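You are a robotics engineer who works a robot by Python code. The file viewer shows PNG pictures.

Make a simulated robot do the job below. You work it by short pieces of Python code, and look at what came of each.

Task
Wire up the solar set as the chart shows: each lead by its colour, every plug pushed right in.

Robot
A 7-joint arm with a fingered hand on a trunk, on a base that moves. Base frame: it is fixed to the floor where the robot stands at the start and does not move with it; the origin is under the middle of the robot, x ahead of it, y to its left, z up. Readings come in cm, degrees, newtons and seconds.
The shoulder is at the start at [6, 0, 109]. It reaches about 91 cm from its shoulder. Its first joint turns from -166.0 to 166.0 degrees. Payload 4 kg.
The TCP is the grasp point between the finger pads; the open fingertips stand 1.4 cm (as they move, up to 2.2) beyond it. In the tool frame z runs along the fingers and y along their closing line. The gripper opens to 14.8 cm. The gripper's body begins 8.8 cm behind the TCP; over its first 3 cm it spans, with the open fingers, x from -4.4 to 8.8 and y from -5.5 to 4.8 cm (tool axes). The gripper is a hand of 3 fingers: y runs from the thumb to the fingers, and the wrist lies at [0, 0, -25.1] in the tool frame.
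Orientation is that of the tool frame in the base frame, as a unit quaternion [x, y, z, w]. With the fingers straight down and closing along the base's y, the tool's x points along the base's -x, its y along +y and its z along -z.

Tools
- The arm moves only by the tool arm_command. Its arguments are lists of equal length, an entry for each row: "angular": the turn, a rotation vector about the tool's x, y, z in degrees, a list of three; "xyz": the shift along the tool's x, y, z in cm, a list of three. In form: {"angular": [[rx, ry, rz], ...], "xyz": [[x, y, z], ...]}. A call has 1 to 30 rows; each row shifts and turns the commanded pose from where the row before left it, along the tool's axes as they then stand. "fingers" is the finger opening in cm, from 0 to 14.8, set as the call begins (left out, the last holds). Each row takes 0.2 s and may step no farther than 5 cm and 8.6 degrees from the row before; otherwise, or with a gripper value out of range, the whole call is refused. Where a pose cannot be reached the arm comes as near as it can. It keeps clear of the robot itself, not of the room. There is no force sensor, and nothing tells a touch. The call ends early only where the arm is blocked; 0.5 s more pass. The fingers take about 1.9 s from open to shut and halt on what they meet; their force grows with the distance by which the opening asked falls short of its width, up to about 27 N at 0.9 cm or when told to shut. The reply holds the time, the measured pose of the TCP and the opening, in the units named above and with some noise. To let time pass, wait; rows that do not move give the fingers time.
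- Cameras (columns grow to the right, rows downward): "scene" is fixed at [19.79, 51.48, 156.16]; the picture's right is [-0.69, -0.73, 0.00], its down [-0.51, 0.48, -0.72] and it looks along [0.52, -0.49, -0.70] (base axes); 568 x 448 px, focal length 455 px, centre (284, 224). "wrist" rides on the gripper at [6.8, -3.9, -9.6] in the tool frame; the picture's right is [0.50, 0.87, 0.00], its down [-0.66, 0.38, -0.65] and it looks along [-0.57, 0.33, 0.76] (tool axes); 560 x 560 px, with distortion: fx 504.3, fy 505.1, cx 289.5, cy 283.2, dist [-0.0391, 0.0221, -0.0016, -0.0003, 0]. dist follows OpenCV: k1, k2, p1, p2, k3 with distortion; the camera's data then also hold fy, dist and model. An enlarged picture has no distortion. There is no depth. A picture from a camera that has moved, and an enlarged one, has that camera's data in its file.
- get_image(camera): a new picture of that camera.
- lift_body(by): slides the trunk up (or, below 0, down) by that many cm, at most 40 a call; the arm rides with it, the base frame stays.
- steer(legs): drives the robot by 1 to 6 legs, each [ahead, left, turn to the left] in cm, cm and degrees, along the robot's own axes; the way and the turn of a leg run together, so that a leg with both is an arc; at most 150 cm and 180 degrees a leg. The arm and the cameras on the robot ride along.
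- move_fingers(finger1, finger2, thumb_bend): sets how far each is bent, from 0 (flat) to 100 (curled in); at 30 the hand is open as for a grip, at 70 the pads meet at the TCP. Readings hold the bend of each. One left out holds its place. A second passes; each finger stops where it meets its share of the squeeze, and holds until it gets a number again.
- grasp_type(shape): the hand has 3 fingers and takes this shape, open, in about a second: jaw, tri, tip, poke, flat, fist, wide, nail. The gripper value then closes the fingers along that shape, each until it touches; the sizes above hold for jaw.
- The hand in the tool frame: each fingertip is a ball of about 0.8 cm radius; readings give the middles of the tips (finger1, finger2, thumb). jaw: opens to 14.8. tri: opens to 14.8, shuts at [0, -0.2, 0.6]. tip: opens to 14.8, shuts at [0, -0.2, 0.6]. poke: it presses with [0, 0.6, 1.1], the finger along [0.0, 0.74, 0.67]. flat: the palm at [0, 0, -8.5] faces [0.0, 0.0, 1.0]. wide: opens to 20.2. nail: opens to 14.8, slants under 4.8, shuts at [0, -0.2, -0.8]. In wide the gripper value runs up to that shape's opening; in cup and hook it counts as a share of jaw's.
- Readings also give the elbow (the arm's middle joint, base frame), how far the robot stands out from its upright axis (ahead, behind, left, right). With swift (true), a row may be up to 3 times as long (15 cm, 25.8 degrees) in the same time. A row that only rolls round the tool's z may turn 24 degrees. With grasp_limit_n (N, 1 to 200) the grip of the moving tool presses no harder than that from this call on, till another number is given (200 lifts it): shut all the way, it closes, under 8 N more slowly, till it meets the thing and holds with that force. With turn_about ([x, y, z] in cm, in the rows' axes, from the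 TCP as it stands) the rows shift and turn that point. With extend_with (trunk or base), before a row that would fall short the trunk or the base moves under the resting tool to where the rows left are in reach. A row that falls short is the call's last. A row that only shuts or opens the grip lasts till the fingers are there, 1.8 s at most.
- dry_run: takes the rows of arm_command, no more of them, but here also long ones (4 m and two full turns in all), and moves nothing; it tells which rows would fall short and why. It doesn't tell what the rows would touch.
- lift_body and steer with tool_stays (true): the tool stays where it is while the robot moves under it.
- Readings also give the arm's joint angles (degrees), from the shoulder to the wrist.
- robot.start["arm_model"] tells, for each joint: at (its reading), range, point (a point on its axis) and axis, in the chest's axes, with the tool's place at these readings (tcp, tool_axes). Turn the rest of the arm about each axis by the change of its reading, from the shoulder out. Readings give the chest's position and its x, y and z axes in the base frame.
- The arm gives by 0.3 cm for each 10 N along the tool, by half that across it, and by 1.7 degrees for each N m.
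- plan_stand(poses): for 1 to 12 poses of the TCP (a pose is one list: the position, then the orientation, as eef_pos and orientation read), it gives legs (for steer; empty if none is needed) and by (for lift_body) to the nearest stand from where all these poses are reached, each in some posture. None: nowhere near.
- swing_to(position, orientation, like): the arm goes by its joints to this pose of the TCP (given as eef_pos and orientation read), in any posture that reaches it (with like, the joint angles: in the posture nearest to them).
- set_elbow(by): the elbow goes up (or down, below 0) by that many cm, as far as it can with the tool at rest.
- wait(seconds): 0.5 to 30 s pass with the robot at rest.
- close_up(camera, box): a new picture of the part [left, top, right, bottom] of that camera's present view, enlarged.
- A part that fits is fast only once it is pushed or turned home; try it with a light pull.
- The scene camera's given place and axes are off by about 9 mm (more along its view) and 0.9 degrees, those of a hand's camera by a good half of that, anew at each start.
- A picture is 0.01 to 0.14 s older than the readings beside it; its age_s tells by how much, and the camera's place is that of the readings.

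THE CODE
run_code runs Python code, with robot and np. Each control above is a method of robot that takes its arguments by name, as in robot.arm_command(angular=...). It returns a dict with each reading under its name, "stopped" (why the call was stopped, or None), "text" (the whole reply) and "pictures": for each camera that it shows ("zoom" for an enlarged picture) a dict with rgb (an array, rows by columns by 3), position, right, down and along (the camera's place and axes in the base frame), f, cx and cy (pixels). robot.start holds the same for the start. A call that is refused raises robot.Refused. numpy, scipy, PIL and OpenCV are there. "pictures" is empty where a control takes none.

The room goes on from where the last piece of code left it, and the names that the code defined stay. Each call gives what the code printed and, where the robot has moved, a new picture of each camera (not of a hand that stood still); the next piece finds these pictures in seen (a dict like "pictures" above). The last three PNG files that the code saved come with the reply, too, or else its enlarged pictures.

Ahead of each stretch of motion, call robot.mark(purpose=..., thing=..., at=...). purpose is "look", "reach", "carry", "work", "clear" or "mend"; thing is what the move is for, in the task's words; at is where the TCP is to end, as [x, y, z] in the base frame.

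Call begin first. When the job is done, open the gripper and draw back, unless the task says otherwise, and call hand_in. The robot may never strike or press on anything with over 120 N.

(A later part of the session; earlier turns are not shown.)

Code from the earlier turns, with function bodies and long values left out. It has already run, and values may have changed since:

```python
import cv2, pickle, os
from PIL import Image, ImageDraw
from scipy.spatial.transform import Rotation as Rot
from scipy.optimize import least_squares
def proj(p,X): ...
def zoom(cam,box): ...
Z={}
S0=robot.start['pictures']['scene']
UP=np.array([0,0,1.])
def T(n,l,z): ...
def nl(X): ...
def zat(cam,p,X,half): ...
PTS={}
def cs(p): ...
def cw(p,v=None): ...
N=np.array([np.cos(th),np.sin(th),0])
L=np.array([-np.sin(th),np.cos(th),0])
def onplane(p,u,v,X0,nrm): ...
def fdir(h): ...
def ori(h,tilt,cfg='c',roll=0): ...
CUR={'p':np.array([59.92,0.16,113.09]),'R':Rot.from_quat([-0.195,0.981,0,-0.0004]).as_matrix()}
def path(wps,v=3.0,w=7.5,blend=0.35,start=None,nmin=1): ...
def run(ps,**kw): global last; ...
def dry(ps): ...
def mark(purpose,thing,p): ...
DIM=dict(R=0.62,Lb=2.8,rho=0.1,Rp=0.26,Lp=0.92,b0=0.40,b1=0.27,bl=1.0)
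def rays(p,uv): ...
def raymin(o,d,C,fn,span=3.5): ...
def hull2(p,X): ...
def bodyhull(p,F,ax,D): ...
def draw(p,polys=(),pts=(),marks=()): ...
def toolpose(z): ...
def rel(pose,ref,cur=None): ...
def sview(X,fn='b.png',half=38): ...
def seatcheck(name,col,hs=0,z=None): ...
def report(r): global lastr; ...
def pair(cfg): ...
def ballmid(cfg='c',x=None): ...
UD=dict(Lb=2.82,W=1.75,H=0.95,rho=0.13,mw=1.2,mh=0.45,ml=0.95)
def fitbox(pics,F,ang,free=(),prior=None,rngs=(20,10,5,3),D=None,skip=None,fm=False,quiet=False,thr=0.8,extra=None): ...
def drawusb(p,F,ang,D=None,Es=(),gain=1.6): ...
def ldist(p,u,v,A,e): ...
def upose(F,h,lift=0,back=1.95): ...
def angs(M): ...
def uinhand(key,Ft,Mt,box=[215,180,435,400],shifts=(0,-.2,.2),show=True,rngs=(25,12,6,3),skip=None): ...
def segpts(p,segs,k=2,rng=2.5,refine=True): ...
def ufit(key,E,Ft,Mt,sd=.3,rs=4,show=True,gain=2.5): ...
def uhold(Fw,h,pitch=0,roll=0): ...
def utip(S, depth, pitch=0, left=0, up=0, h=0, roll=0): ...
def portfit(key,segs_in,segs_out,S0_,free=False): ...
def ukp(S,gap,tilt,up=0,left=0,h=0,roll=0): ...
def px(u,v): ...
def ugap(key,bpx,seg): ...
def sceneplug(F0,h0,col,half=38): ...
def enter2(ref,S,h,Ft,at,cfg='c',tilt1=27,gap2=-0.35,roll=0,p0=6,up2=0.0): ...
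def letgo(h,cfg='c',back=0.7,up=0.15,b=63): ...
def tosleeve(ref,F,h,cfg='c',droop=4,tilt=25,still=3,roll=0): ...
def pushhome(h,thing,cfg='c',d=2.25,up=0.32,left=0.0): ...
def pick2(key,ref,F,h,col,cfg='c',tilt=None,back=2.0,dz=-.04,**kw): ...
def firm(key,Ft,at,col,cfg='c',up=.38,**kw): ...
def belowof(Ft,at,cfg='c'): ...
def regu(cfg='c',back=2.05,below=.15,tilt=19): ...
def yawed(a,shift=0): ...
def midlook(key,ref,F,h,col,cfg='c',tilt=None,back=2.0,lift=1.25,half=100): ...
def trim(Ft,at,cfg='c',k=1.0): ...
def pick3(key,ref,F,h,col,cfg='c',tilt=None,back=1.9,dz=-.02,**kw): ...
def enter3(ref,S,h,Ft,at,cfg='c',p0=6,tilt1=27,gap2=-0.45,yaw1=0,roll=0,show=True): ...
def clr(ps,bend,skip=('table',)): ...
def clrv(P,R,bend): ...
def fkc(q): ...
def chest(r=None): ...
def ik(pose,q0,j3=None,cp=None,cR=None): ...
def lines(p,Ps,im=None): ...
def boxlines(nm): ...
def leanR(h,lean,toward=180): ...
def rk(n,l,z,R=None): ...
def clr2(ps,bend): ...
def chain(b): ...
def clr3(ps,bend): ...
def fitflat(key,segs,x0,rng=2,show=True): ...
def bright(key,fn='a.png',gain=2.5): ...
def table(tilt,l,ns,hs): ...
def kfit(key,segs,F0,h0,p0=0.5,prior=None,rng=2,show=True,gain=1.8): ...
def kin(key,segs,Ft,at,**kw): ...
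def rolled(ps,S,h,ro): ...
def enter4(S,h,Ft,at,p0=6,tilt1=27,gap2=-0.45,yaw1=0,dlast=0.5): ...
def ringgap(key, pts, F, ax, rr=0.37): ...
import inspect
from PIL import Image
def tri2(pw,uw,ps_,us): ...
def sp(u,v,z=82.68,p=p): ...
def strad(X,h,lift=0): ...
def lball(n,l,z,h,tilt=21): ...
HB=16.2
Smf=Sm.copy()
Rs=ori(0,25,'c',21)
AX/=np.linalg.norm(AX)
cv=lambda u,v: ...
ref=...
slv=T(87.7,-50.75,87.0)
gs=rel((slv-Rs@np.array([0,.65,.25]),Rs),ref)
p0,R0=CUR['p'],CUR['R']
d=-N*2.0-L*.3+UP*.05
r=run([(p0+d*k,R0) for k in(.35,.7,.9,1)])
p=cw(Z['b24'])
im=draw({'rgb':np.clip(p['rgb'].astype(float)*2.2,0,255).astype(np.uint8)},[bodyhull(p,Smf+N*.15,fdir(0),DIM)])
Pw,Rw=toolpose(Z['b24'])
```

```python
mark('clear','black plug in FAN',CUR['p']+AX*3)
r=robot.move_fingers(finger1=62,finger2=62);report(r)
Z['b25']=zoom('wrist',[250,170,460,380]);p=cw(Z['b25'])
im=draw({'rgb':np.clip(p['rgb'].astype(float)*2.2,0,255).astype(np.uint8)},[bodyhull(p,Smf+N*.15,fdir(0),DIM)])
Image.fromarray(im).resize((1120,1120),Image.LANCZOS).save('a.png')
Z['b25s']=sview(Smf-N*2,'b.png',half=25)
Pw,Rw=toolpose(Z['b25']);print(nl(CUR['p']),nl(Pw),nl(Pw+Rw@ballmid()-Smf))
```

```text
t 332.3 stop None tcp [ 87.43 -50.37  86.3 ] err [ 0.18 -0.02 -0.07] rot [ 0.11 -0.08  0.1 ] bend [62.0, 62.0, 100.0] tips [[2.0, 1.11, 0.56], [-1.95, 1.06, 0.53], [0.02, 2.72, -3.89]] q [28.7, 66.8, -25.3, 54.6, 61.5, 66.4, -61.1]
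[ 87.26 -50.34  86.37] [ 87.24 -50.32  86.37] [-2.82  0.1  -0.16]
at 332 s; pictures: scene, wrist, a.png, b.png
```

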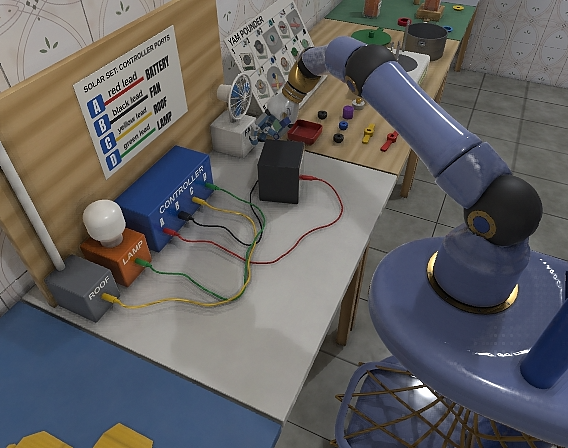

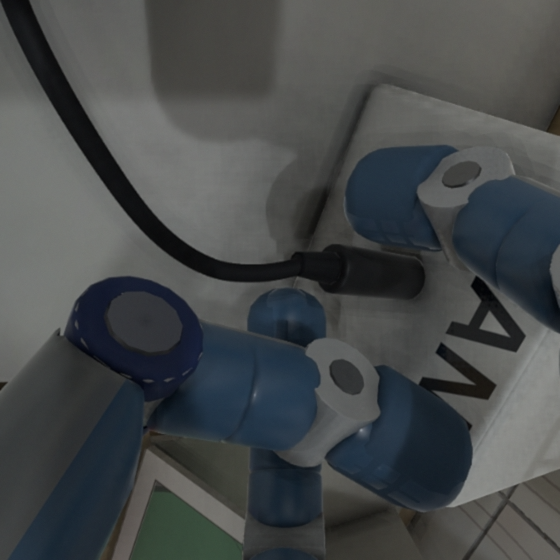

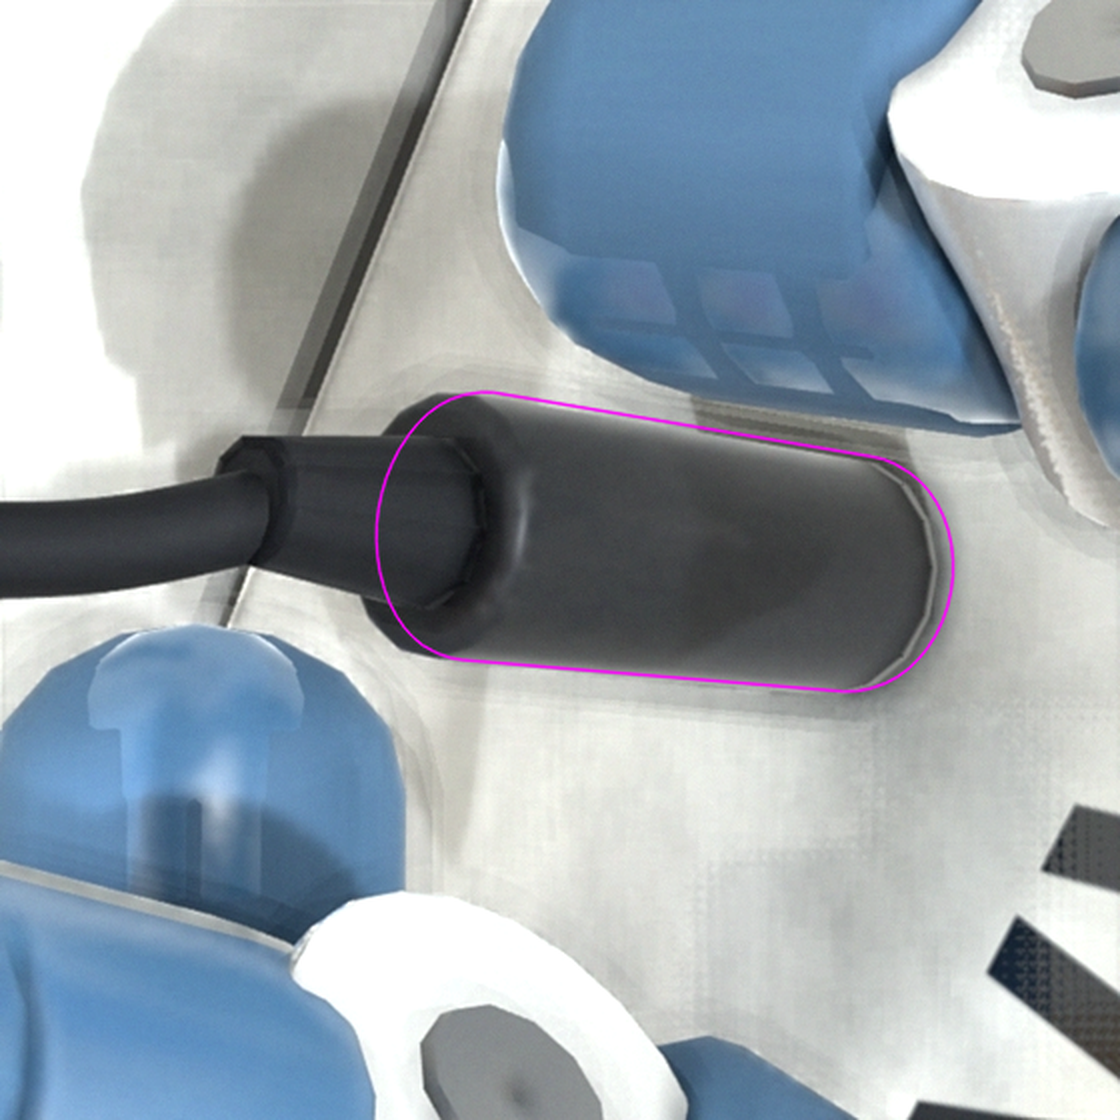

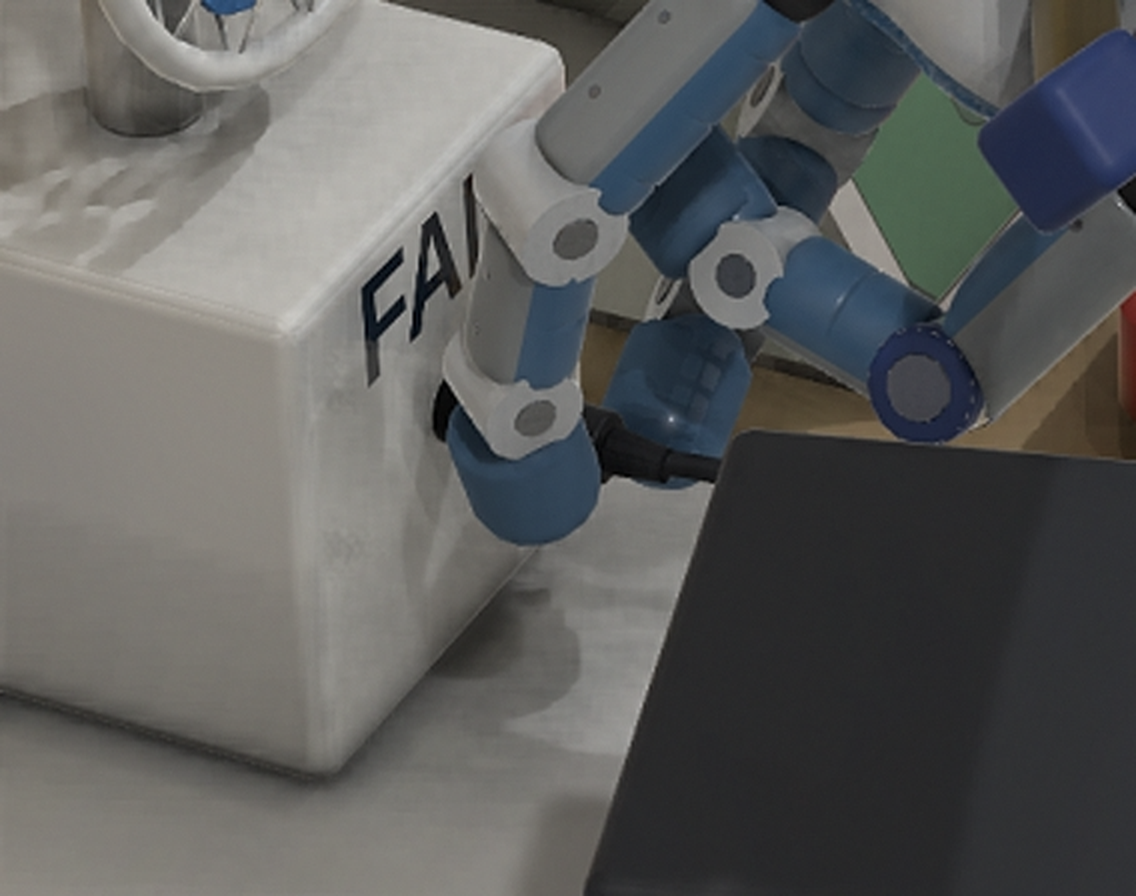

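```python
p0,R0=CUR['p'],CUR['R']
a1=(p0+AX*2.3-N*.2,R0);a2=(p0+AX*3.4+UP*2.5-N*3,R0);a3=(T(80,-51.5,98),R0)
ps=[(p0+AX*.5,R0),(p0+AX*1.4-N*.05,R0)]+path([a1,a2,a3],v=3,start=(p0+AX*1.4-N*.05,R0),blend=.2)
print(len(ps),clr(ps,[62,62,100]))
Re=ori(0,15,'c',8);fin=(T(68,-48,108),Re)
ps2=path([fin],v=3.5,start=a3)
print(len(ps2),clr(ps2,[30,30,30]),clr([a3],[45,45,70]));dry(ps+ps2)
mark('clear','black plug in FAN',fin[0])
r=run(ps)
Z['b26s']=sview(Smf-N*2,'b.png',half=25)
```

```text
8 (np.float64(1.1280937988382957), 'eas/f2')
7 (np.float64(3.9058479120709872), 'bat/th') (np.float64(5.063381564648607), 'eas/f2')
15 rows every row is in reach
fingertips at the last pose, as now bent (base frame): [[81.3, -17.9, 108.0], [82.8, -21.6, 107.5], [82.7, -20.2, 112.5]]
t 334.4 stop None tcp [ 80.15 -51.64  98.07] err [ 0.15 -0.14  0.07] rot [ 0.11 -0.08  0.1 ] bend [62.0, 62.0, 100.0] tips [[2.0, 1.11, 0.56], [-1.95, 1.06, 0.53], [-0.05, 2.68, -3.74]] q [29.7, 48.2, -27.5, 70.3, 55.9, 72.3, -64.3]
at 334 s; pictures: scene, wrist, b.png
```

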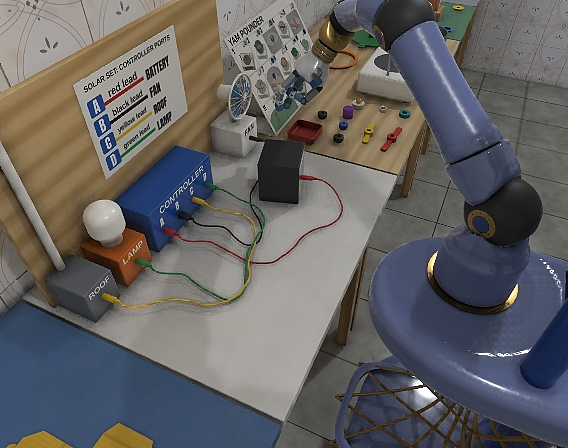

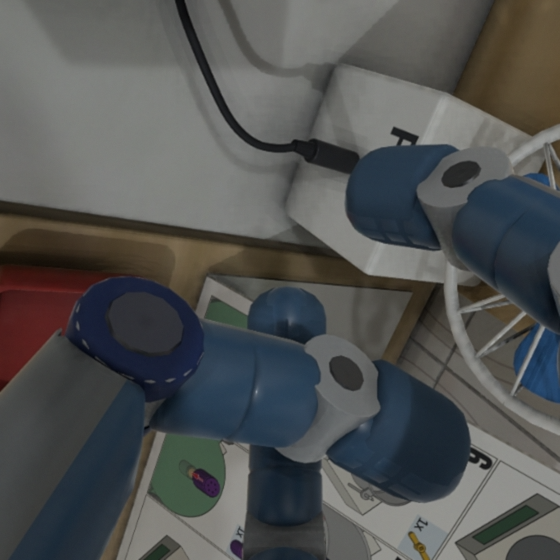

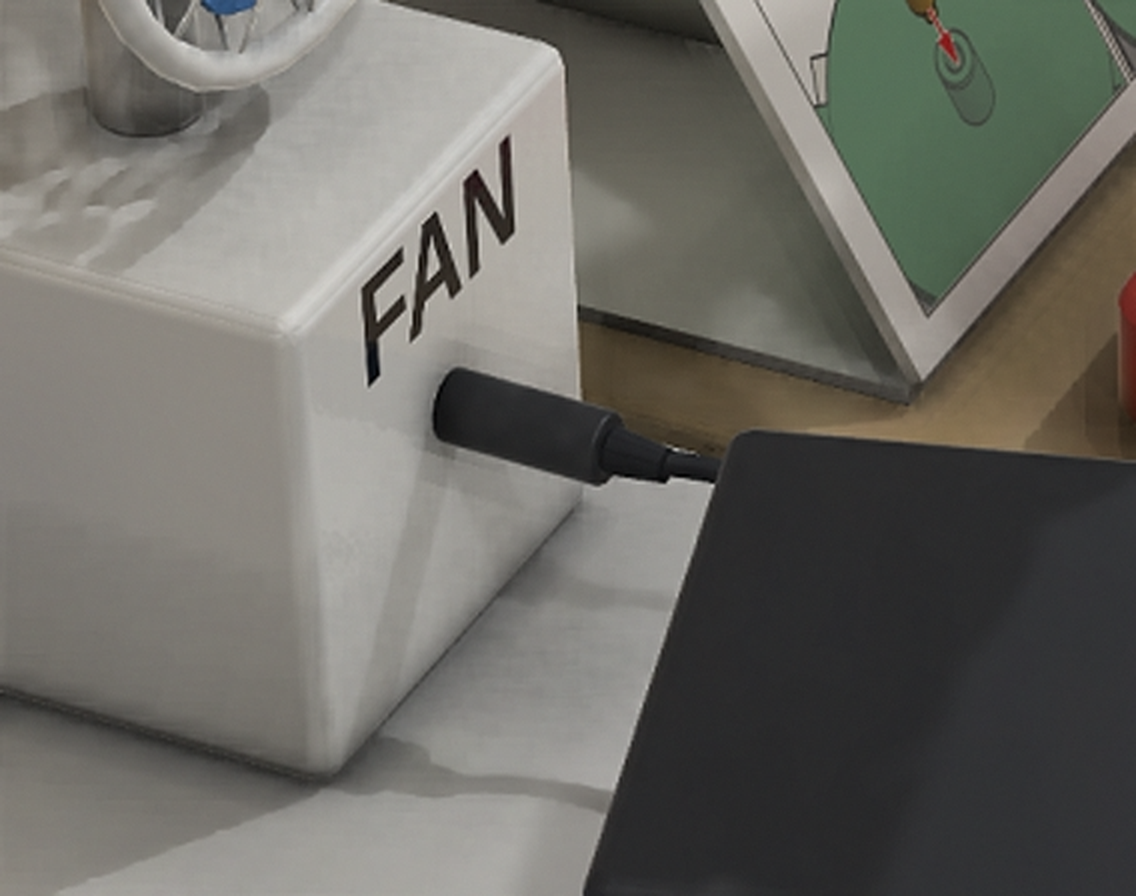

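```python
print(list(PTS.keys()))
ims=[]
for name,hs in [(k,0) for k in PTS if k!='bat']+[('bat',HB)]:
    z=zat('scene',cs(S0),PTS[name]-fdir(hs)*1.5,19);ims.append((name,z['rgb']))
W_=Image.new('RGB',(568*3,448*3))
for i,(n,im) in enumerate(ims[:9]):
    I=Image.fromarray(np.clip(im*1.25,0,255).astype(np.uint8));ImageDraw.Draw(I).text((5,5),n,fill=(255,0,255));W_.paste(I,((i%3)*568,(i//3)*448))
W_.save('a.png')
s=robot.get_image(camera='scene')['pictures']['scene']
z=zoom('scene',[20,20,400,320]);Image.fromarray(z['rgb']).resize((1136,896),Image.LANCZOS).save('b.png')
```

```text
['A', 'B', 'C', 'D', 'lamp', 'roof', 'Dbl', 'Dtl', 'bat', 'gRB', 'gRF', 'rLB', 'rLF', 'yLB', 'yLF', 'yRB', 'yRF', 'fan']
at 334 s; pictures: a.png, b.png
```

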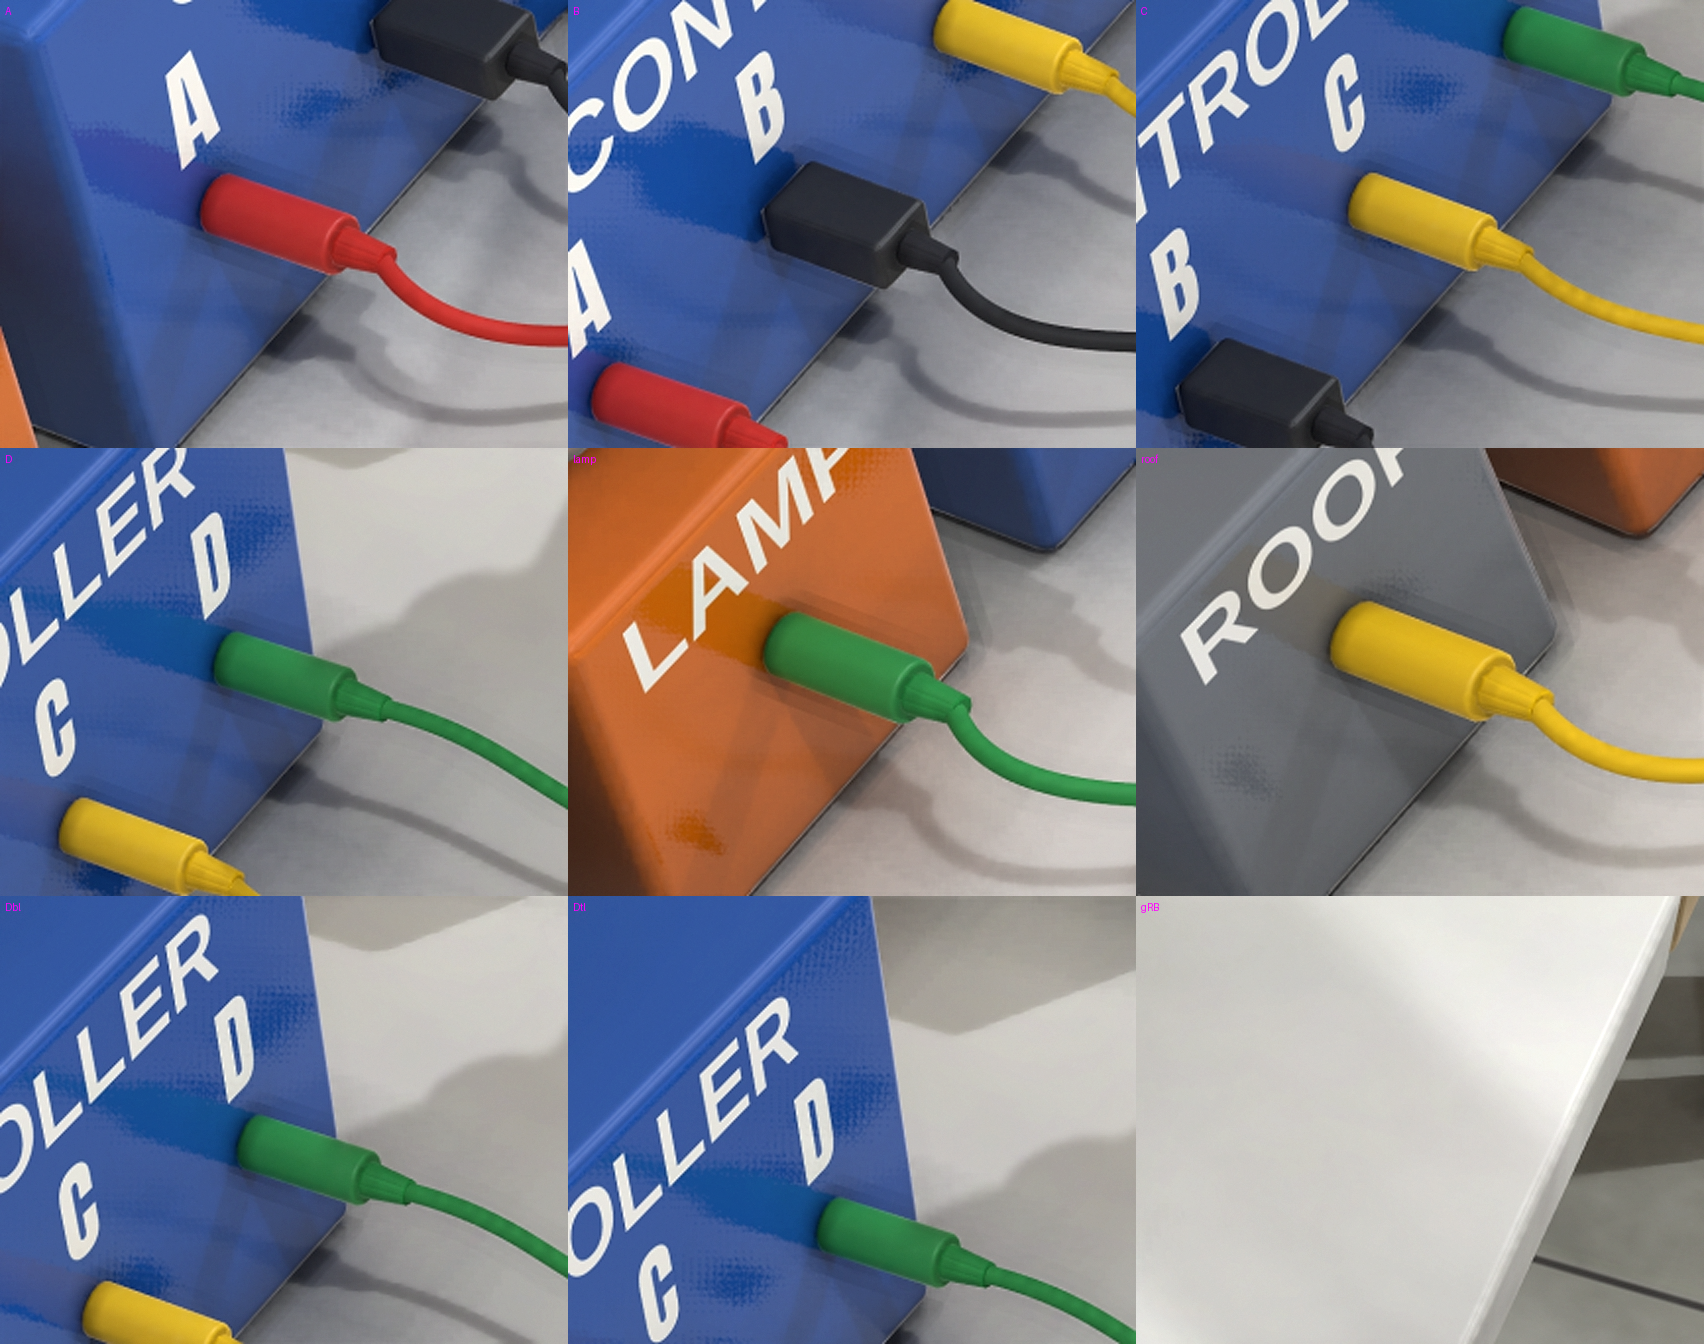

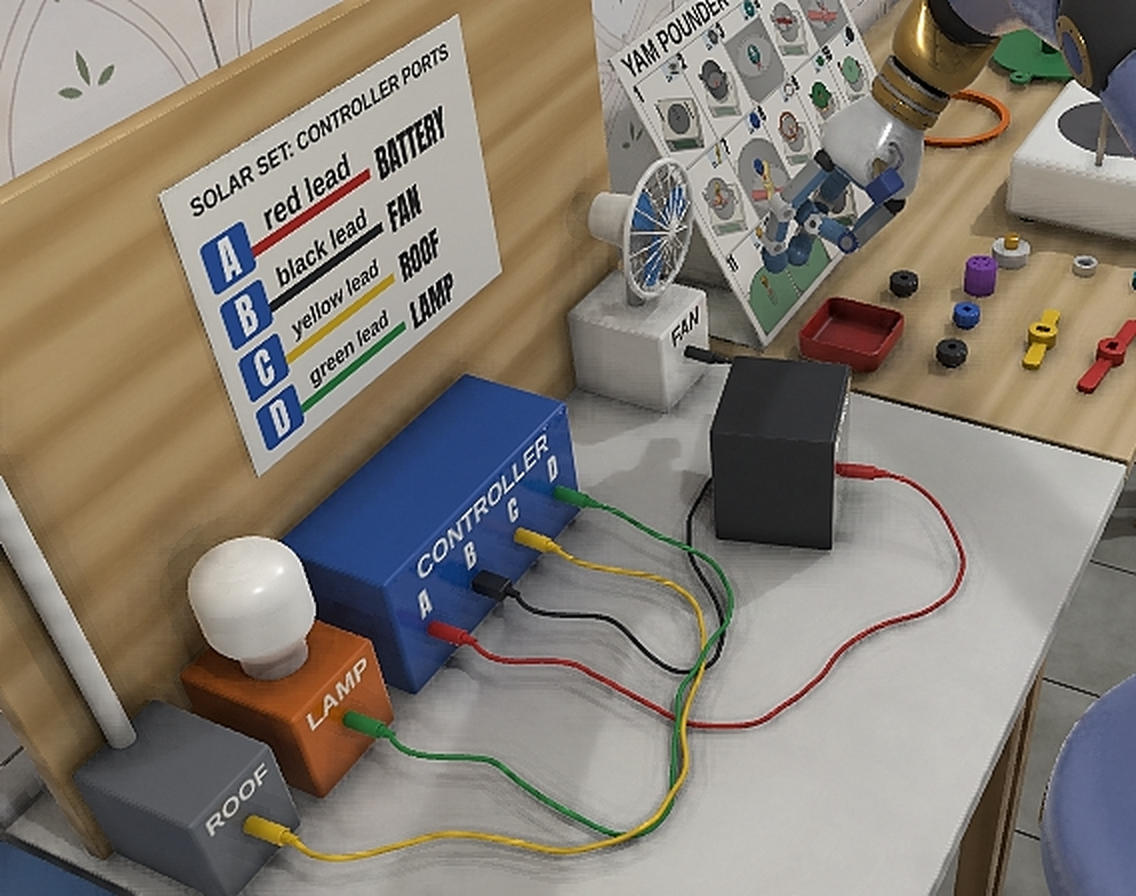

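```python
for n,c in [('A','r'),('C','y'),('D','g'),('lamp','g'),('roof','y')]:
    try: seatcheck(n,c)
    except Exception as e: print(n,e)
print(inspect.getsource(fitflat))
ks=[]
for k,v in Z.items():
    if isinstance(v,dict) and 'rgb' in v and v['rgb'].shape[:2]==(448,568):
        try:
            u,vv=proj(cs(v),PTS['B'])
            if 0<u<568 and 0<vv<448: ks.append((k,round(v['f']),int(u),int(vv)))
        except Exception as e: pass
print(ks)
print([k for k in Z if k[0] in 'uU'])
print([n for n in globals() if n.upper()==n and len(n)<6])
z=zat('scene',cs(S0),PTS['B']-N*1.0,14);Image.fromarray(np.clip(z['rgb']*1.6,0,255).astype(np.uint8)).resize((1136,896),Image.LANCZOS).save('a.png');Z['Bfin']=z
```

```text
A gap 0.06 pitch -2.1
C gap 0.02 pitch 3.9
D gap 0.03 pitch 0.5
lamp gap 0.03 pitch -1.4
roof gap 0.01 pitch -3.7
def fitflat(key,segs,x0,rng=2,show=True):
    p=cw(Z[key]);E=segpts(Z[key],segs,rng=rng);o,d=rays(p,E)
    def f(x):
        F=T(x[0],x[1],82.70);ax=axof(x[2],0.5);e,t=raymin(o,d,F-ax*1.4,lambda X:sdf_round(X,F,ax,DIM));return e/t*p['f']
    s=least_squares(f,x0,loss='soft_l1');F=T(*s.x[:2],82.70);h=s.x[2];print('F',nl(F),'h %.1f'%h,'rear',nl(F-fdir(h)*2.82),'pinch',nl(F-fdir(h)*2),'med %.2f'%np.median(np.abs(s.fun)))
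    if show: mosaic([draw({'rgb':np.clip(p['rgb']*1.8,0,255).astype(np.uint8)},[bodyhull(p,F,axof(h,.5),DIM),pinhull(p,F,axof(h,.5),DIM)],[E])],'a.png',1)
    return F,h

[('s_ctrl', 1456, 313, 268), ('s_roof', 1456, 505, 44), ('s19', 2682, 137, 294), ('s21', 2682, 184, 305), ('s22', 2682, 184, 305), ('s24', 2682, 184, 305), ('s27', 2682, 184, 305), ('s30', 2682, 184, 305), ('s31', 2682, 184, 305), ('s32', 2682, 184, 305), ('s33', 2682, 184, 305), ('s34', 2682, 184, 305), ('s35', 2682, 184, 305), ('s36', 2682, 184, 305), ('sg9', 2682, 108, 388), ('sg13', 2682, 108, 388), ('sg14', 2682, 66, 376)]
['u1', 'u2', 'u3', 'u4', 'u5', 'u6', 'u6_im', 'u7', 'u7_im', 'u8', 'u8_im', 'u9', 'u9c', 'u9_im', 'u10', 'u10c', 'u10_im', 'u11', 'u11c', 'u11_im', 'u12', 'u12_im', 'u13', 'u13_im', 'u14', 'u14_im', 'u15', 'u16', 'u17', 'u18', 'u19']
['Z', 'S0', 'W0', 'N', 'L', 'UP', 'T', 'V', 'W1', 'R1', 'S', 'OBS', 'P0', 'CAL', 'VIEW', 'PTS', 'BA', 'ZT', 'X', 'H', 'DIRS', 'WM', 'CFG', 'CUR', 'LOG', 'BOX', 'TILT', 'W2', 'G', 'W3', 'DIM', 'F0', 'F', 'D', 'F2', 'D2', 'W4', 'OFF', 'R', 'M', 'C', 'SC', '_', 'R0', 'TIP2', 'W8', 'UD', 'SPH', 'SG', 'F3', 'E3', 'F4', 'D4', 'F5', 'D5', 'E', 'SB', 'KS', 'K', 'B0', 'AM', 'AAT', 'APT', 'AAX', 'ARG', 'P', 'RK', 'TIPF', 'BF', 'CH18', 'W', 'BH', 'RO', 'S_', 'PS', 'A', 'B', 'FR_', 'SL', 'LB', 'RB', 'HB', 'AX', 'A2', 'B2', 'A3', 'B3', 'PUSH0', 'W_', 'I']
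at 334 s; pictures: a.png
```

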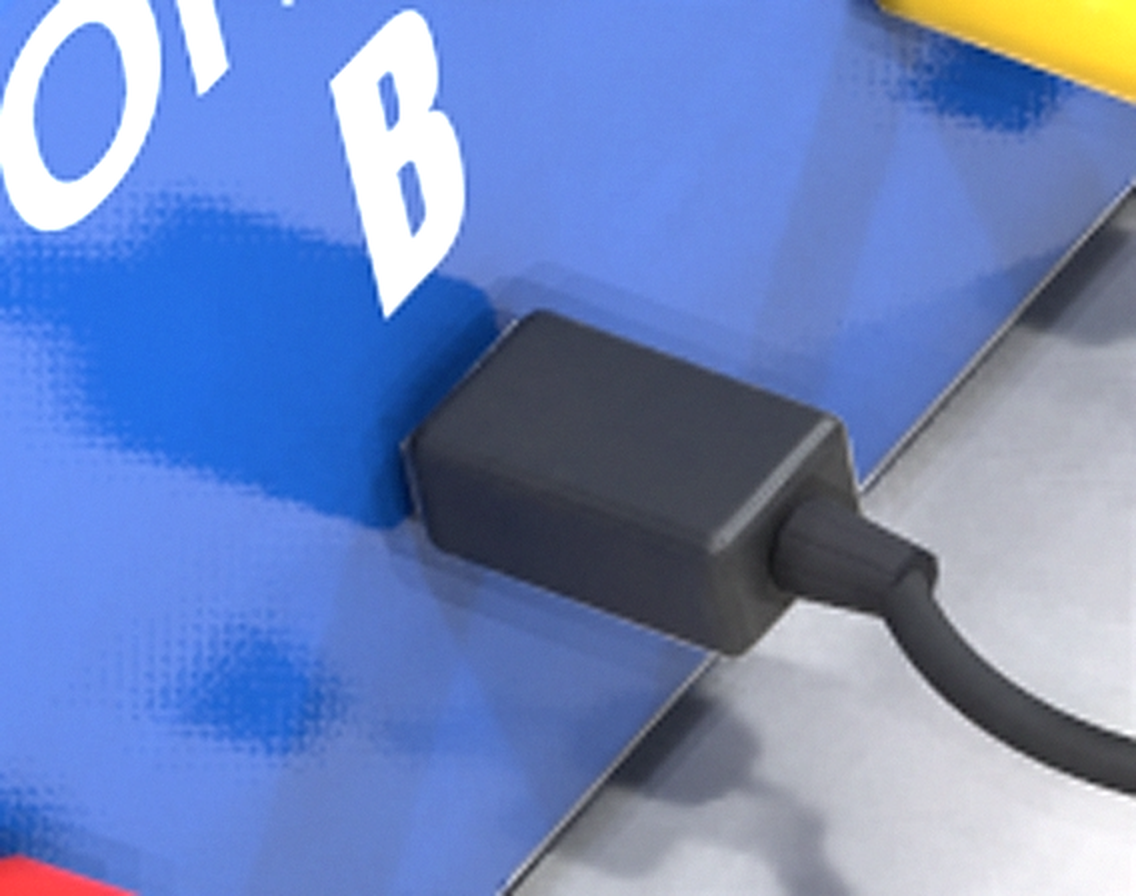

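```python
print(UD)
def rect(z,fn=None,sc=140):
    p=cs(z);B=PTS['B'];pz=cs(Z['Bfin'])
    uu,vv=np.meshgrid(np.arange(568.),np.arange(448.))
    d=((uu-pz['cx'])/pz['f'])[...,None]*pz['right']+((vv-pz['cy'])/pz['f'])[...,None]*pz['down']+pz['along']
    uv=proj(p,pz['position']+d*100).astype(np.float32)
    return cv2.remap(z['rgb'],uv[...,0],uv[...,1],cv2.INTER_CUBIC)
W_=Image.new('RGB',(568*3,448*3))
for i,k in enumerate(['s19','s30','s33','s34','s35','s36','sg13','sg14','Bfin']):
    I=Image.fromarray(np.clip(rect(Z[k])*1.5,0,255).astype(np.uint8));ImageDraw.Draw(I).text((5,5),k,fill=(255,0,255));W_.paste(I,((i%3)*568,(i//3)*448))
W_.save('a.png')
W_=Image.new('RGB',(560*3,560*2))
for i,k in enumerate(['u14','u15','u16','u17','u18','u19']):
    I=Image.fromarray(np.clip(Z[k]['rgb']*2.0,0,255).astype(np.uint8));ImageDraw.Draw(I).text((5,5),k,fill=(255,0,255));W_.paste(I,((i%3)*560,(i//3)*560))
W_.save('b.png')
print(list(Z.keys()))
```

```text
{'Lb': 2.764, 'W': 1.676, 'H': 1.162, 'rho': 0.12, 'mw': 1.2, 'mh': 0.45, 'ml': 0.95}
['s_ctrl', 's_roof', 's_fan', 's_far', 's_near', 'w_bat', 'w_ctrl', 'w_roof', 'w_near', 's_hand', 's_body', 'w_fing', 'w1_CD', 'w1_AB', 'w1_LR', 'w1_near', 's_usb', 's_bar', 's_bat', 'w2_CD', 'w2_bat', 'w2_batc', 'w2_red', 'w2_ct', 'w3_y', 's3', 'w3_g', 's3b', 'w4_y', 's4', 'w5_y', 's5', 'w6_y', 's6', 'w7_y', 's7', 'w5_y_fit', 'w6_y_fit', 'w7_y_fit', 's8', 'w8', 's9', 'w9', 'w10', 'w11', 's11', 'w12', 'w13', 'w13_im', 'w14', 'w14_im', 'w15', 'w15_im', 'w16', 'w16_im', 'w17', 'w17_im', 'w18', 'w18_im', 's18', 'w19', 'w19s', 'w19_im', 's19', 'w19p', 'w19b', 'w19c', 'w20', 'w20c', 'w21', 'w21c', 's21', 'w22', 'w22c', 's22', 'w23', 'w24', 's24', 'w25', 'w26', 'w27', 's27', 'w28', 'w29', 'w30', 's30', 'w31', 's31', 'w32', 's32', 'w33', 's33', 'w34',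 's34', 's35', 's36', 'w5_D', 'w5_B', 'w5_fan', 'w5_y2', 'g1', 'g2', 'g2_im', 'g3', 'g4', 'g4_im', 'g5', 'g5_im', 'g6', 'g6c', 'g7', 'g8', 'g9', 'sg9', 'g10', 'g11', 'g11c', 'g12', 'g12c', 'g13', 'g13c', 'sg13', 'g14', 'sg14', 'g15', 'g15c', 'g16', 'g17', 'g18', 'g19', 'v7_y', 'v7_g', 'v7_f', 'u1', 'su1', 'su2', 'u2', 'u3', 'u4', 'u5', 'u6', 'u6_im', 'u7', 'u7_im', 'u8', 'u8_im', 'u9', 'u9c', 'u9_im', 'u10', 'u10c', 'u10_im', 'u11', 'u11c', 'u11_im', 'u12', 'u12_im', 'u13', 'u13_im', 'u14', 'u14_im', 'u15', 'u16', 'u17', 'u18', 'u19', 'r1', 'r2', 'r2_im', 'r3', 'r3_im', 'r4', 'r4c', 'r5', 'r5c', 'r6', 'r6c', 'r7', 'r7c', 'g3_im', 'g7_im', 'g8_im', 'g9_im', 'g10c', 'y1', 'y2', 'y2_im', 'y3', 'y3_im', 'y4', 'y4_im', 'y5', 'y5c', 'y6', 'y6c', 'y7', 'y7c', 'y8', 'y8c', 'bs', 'b0', 'b1', 'b2', 'b3', 'b4', 'b5', 'b6', 'b6_im', 'b7', 'b7_im', 'b8', 'b9', 'b9_im', 'b10', 'b10c', 'b10_im', 'b11', 'b11_im', 'b12', 'b12_im', 'b13', 'b13_im', 'b14', 'b14s', 'b15s', 'b16', 'b16s', 'b17', 'b17s', 'r0s', 'r0z', 'fan_s', 'r20', 'fan_s2', 'r21s', 'r21', 'r22', 'r23', 'r23_im', 'r24', 'r24_im', 'r25', 'r25_im', 'r26', 'r26c', 'r26s', 'r27', 'r27c', 'r27s', 'r28', 'r28c', 'r28s', 'r29', 'r29c', 'r29s', 'r30', 'r30c', 'r30s', 'r31s', 'r32s', 'fan_s3', 'b20', 'b20s', 'b20_im', 'b21', 'b22', 'b22s', 'b23', 'b23s', 'b24', 'b24s', 'b25', 'b25s', 'b26s', 'Bfin']
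at 334 s; pictures: a.png, b.png
```

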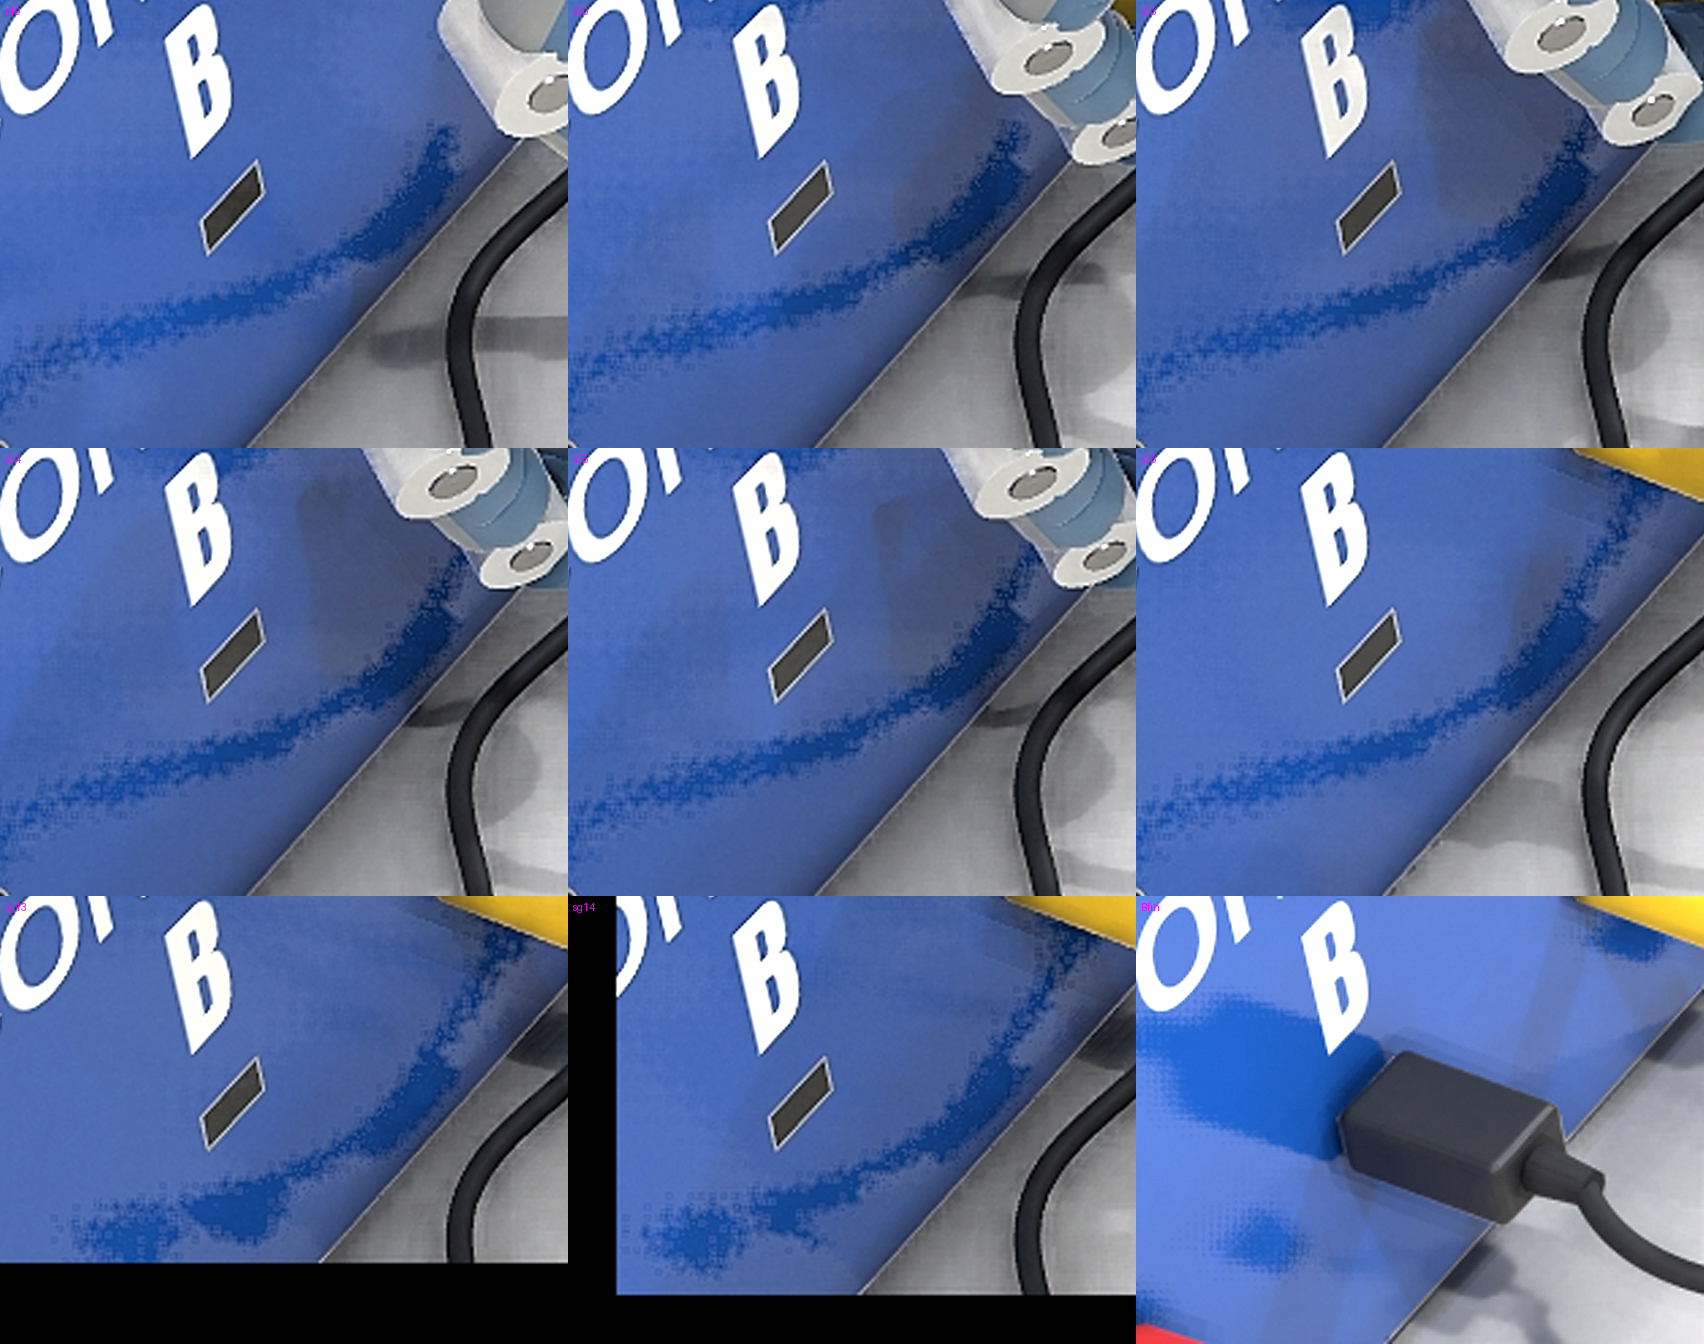

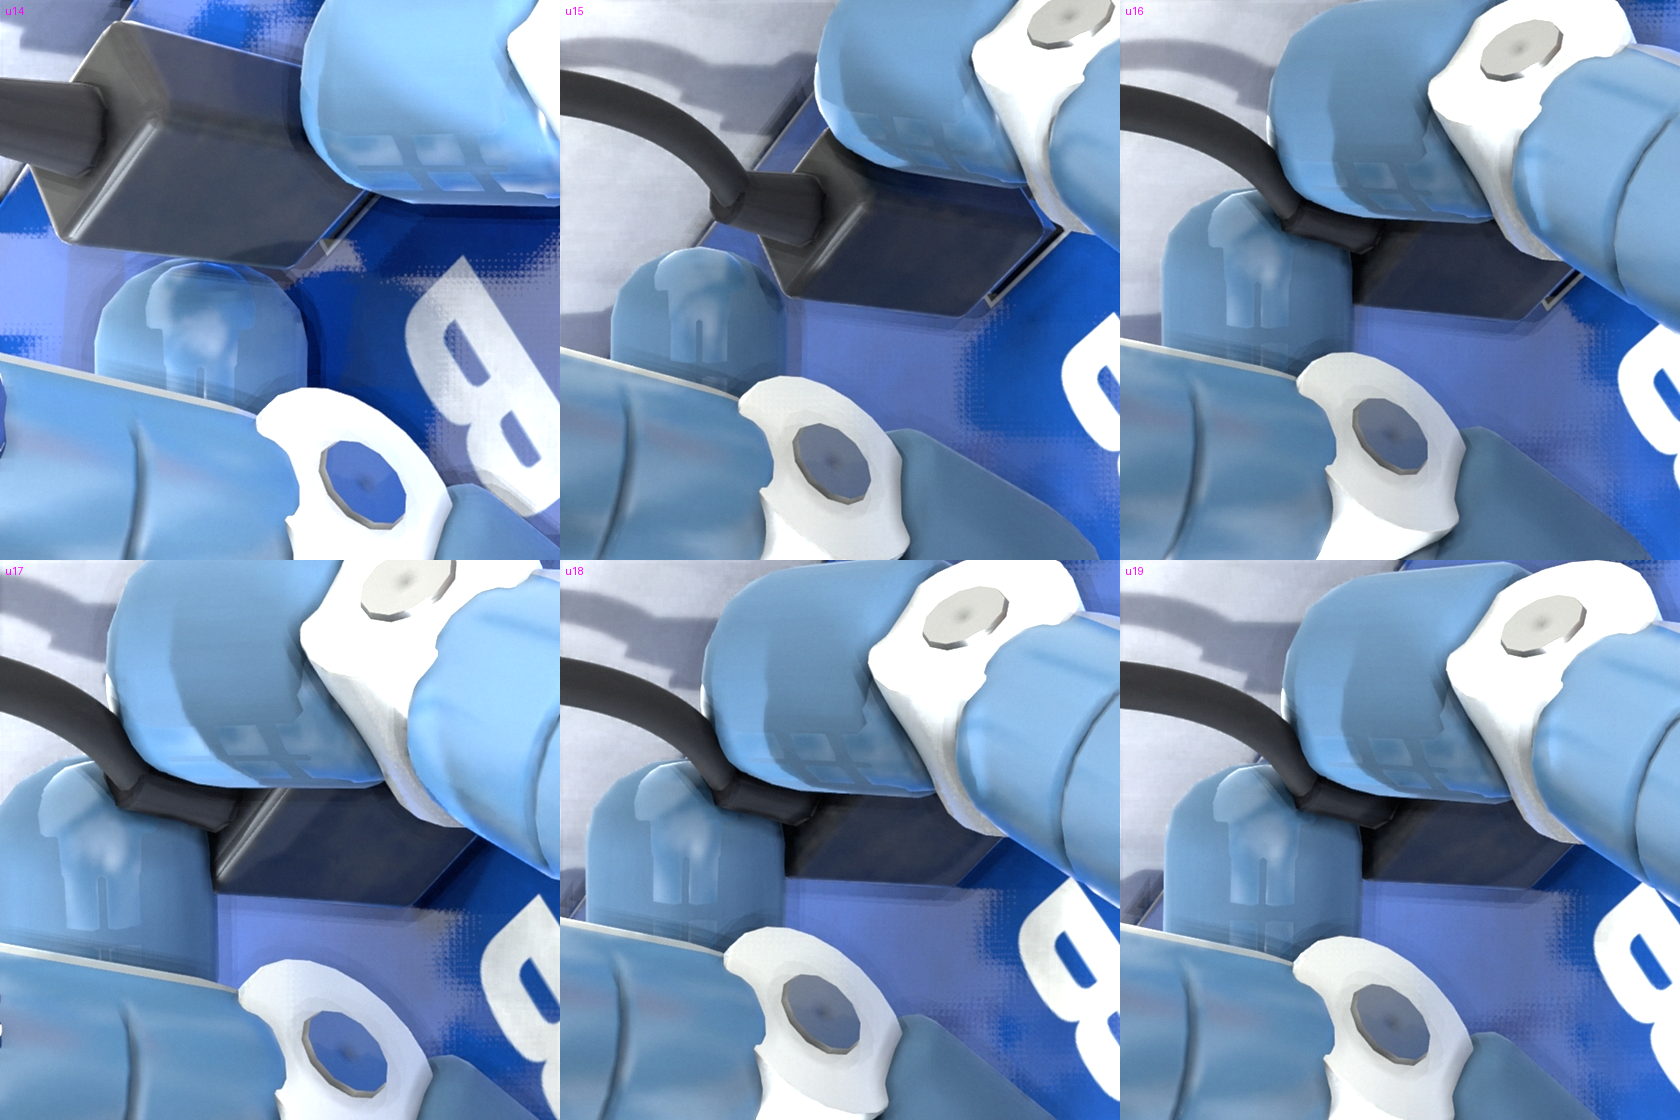

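```python
z=Z['Bfin'];p=cs(z)
cor=[onplane(p,u,v,PTS['B'],N) for u,v in[(258,159),(265.5,195),(207,255.5),(200.5,219)]]
SBs=np.mean(cor,0);print([nl(c-SBs) for c in cor],nl(SBs),nl(PTS['B']))
def sdf_box(X,F,R,D=UD):
    q=(X-F)@R+np.array([D['Lb']/2,0,0]);d=np.abs(q)-(np.array([D['Lb'],D['W'],D['H']])/2-D['rho'])
    return np.linalg.norm(np.maximum(d,0),axis=-1)+np.minimum(d.max(-1),0)-D['rho']
segs=[(555,312,820,409),(460,556,715,652),(440,410,512,326),(416,460,430,530),(842,430,856,495),(750,646,790,606)]
E=segpts(z,segs,rng=2);o,d=rays(p,E)
def RR(x): return np.c_[N,L,UP]@Rot.from_euler('zyx',x,degrees=True).as_matrix()
def boxpts(F,R,D=UD):
    g=np.array([[a,b,c] for a in(-1,1) for b in(-1,1) for c in(-1,1)])*(np.array([D['Lb'],D['W'],D['H']])/2-D['rho'])-[D['Lb']/2,0,0]
    s=np.random.RandomState(0).randn(200,3);s/=np.linalg.norm(s,axis=1)[:,None]
    return F+(g[:,None]+s[None]*D['rho']).reshape(-1,3)@R.T
def f(x):
    F=SBs-N*x[0]+L*x[1]+UP*x[2];R=RR(x[3:6]);e,t=raymin(o,d,F-N*1.4,lambda X:sdf_box(X,F,R));return np.r_[e/t*p['f'],x[1]/.02,x[2]/.02,x[3]/2,x[4]/2,x[5]/2]
s=least_squares(f,[.1,0.001,0.001,.1,.1,.1],loss='soft_l1',x_scale=[.1,.1,.1,2,2,2]);print(s.x,np.median(np.abs(s.fun)))
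F=SBs-N*s.x[0]+L*s.x[1]+UP*s.x[2]
a=draw({'rgb':np.clip(z['rgb']*1.6,0,255).astype(np.uint8)},[hull2(p,boxpts(F,RR(s.x[3:])))],[E])
b=draw({'rgb':np.clip(z['rgb']*1.6,0,255).astype(np.uint8)},[hull2(p,boxpts(SBs,RR([0,0,0])))])
W_=Image.new('RGB',(1600,700));W_.paste(Image.fromarray(a).crop((160,120,480,400)).resize((800,700),Image.LANCZOS),(0,0));W_.paste(Image.fromarray(b).crop((160,120,480,400)).resize((800,700),Image.LANCZOS),(800,0));W_.save('a.png')
```

```text
[array([-0.  , -0.72,  0.34]), array([ 0.  , -0.71, -0.36]), array([ 0.  ,  0.74, -0.33]), array([-0.  ,  0.7 ,  0.35])] [ 91.06 -15.96  86.57] [ 91.06 -15.92  86.62]
[ 0.12  0.   -0.06 -1.37  0.11  8.99] 0.5538719447675297
at 334 s; pictures: a.png
```

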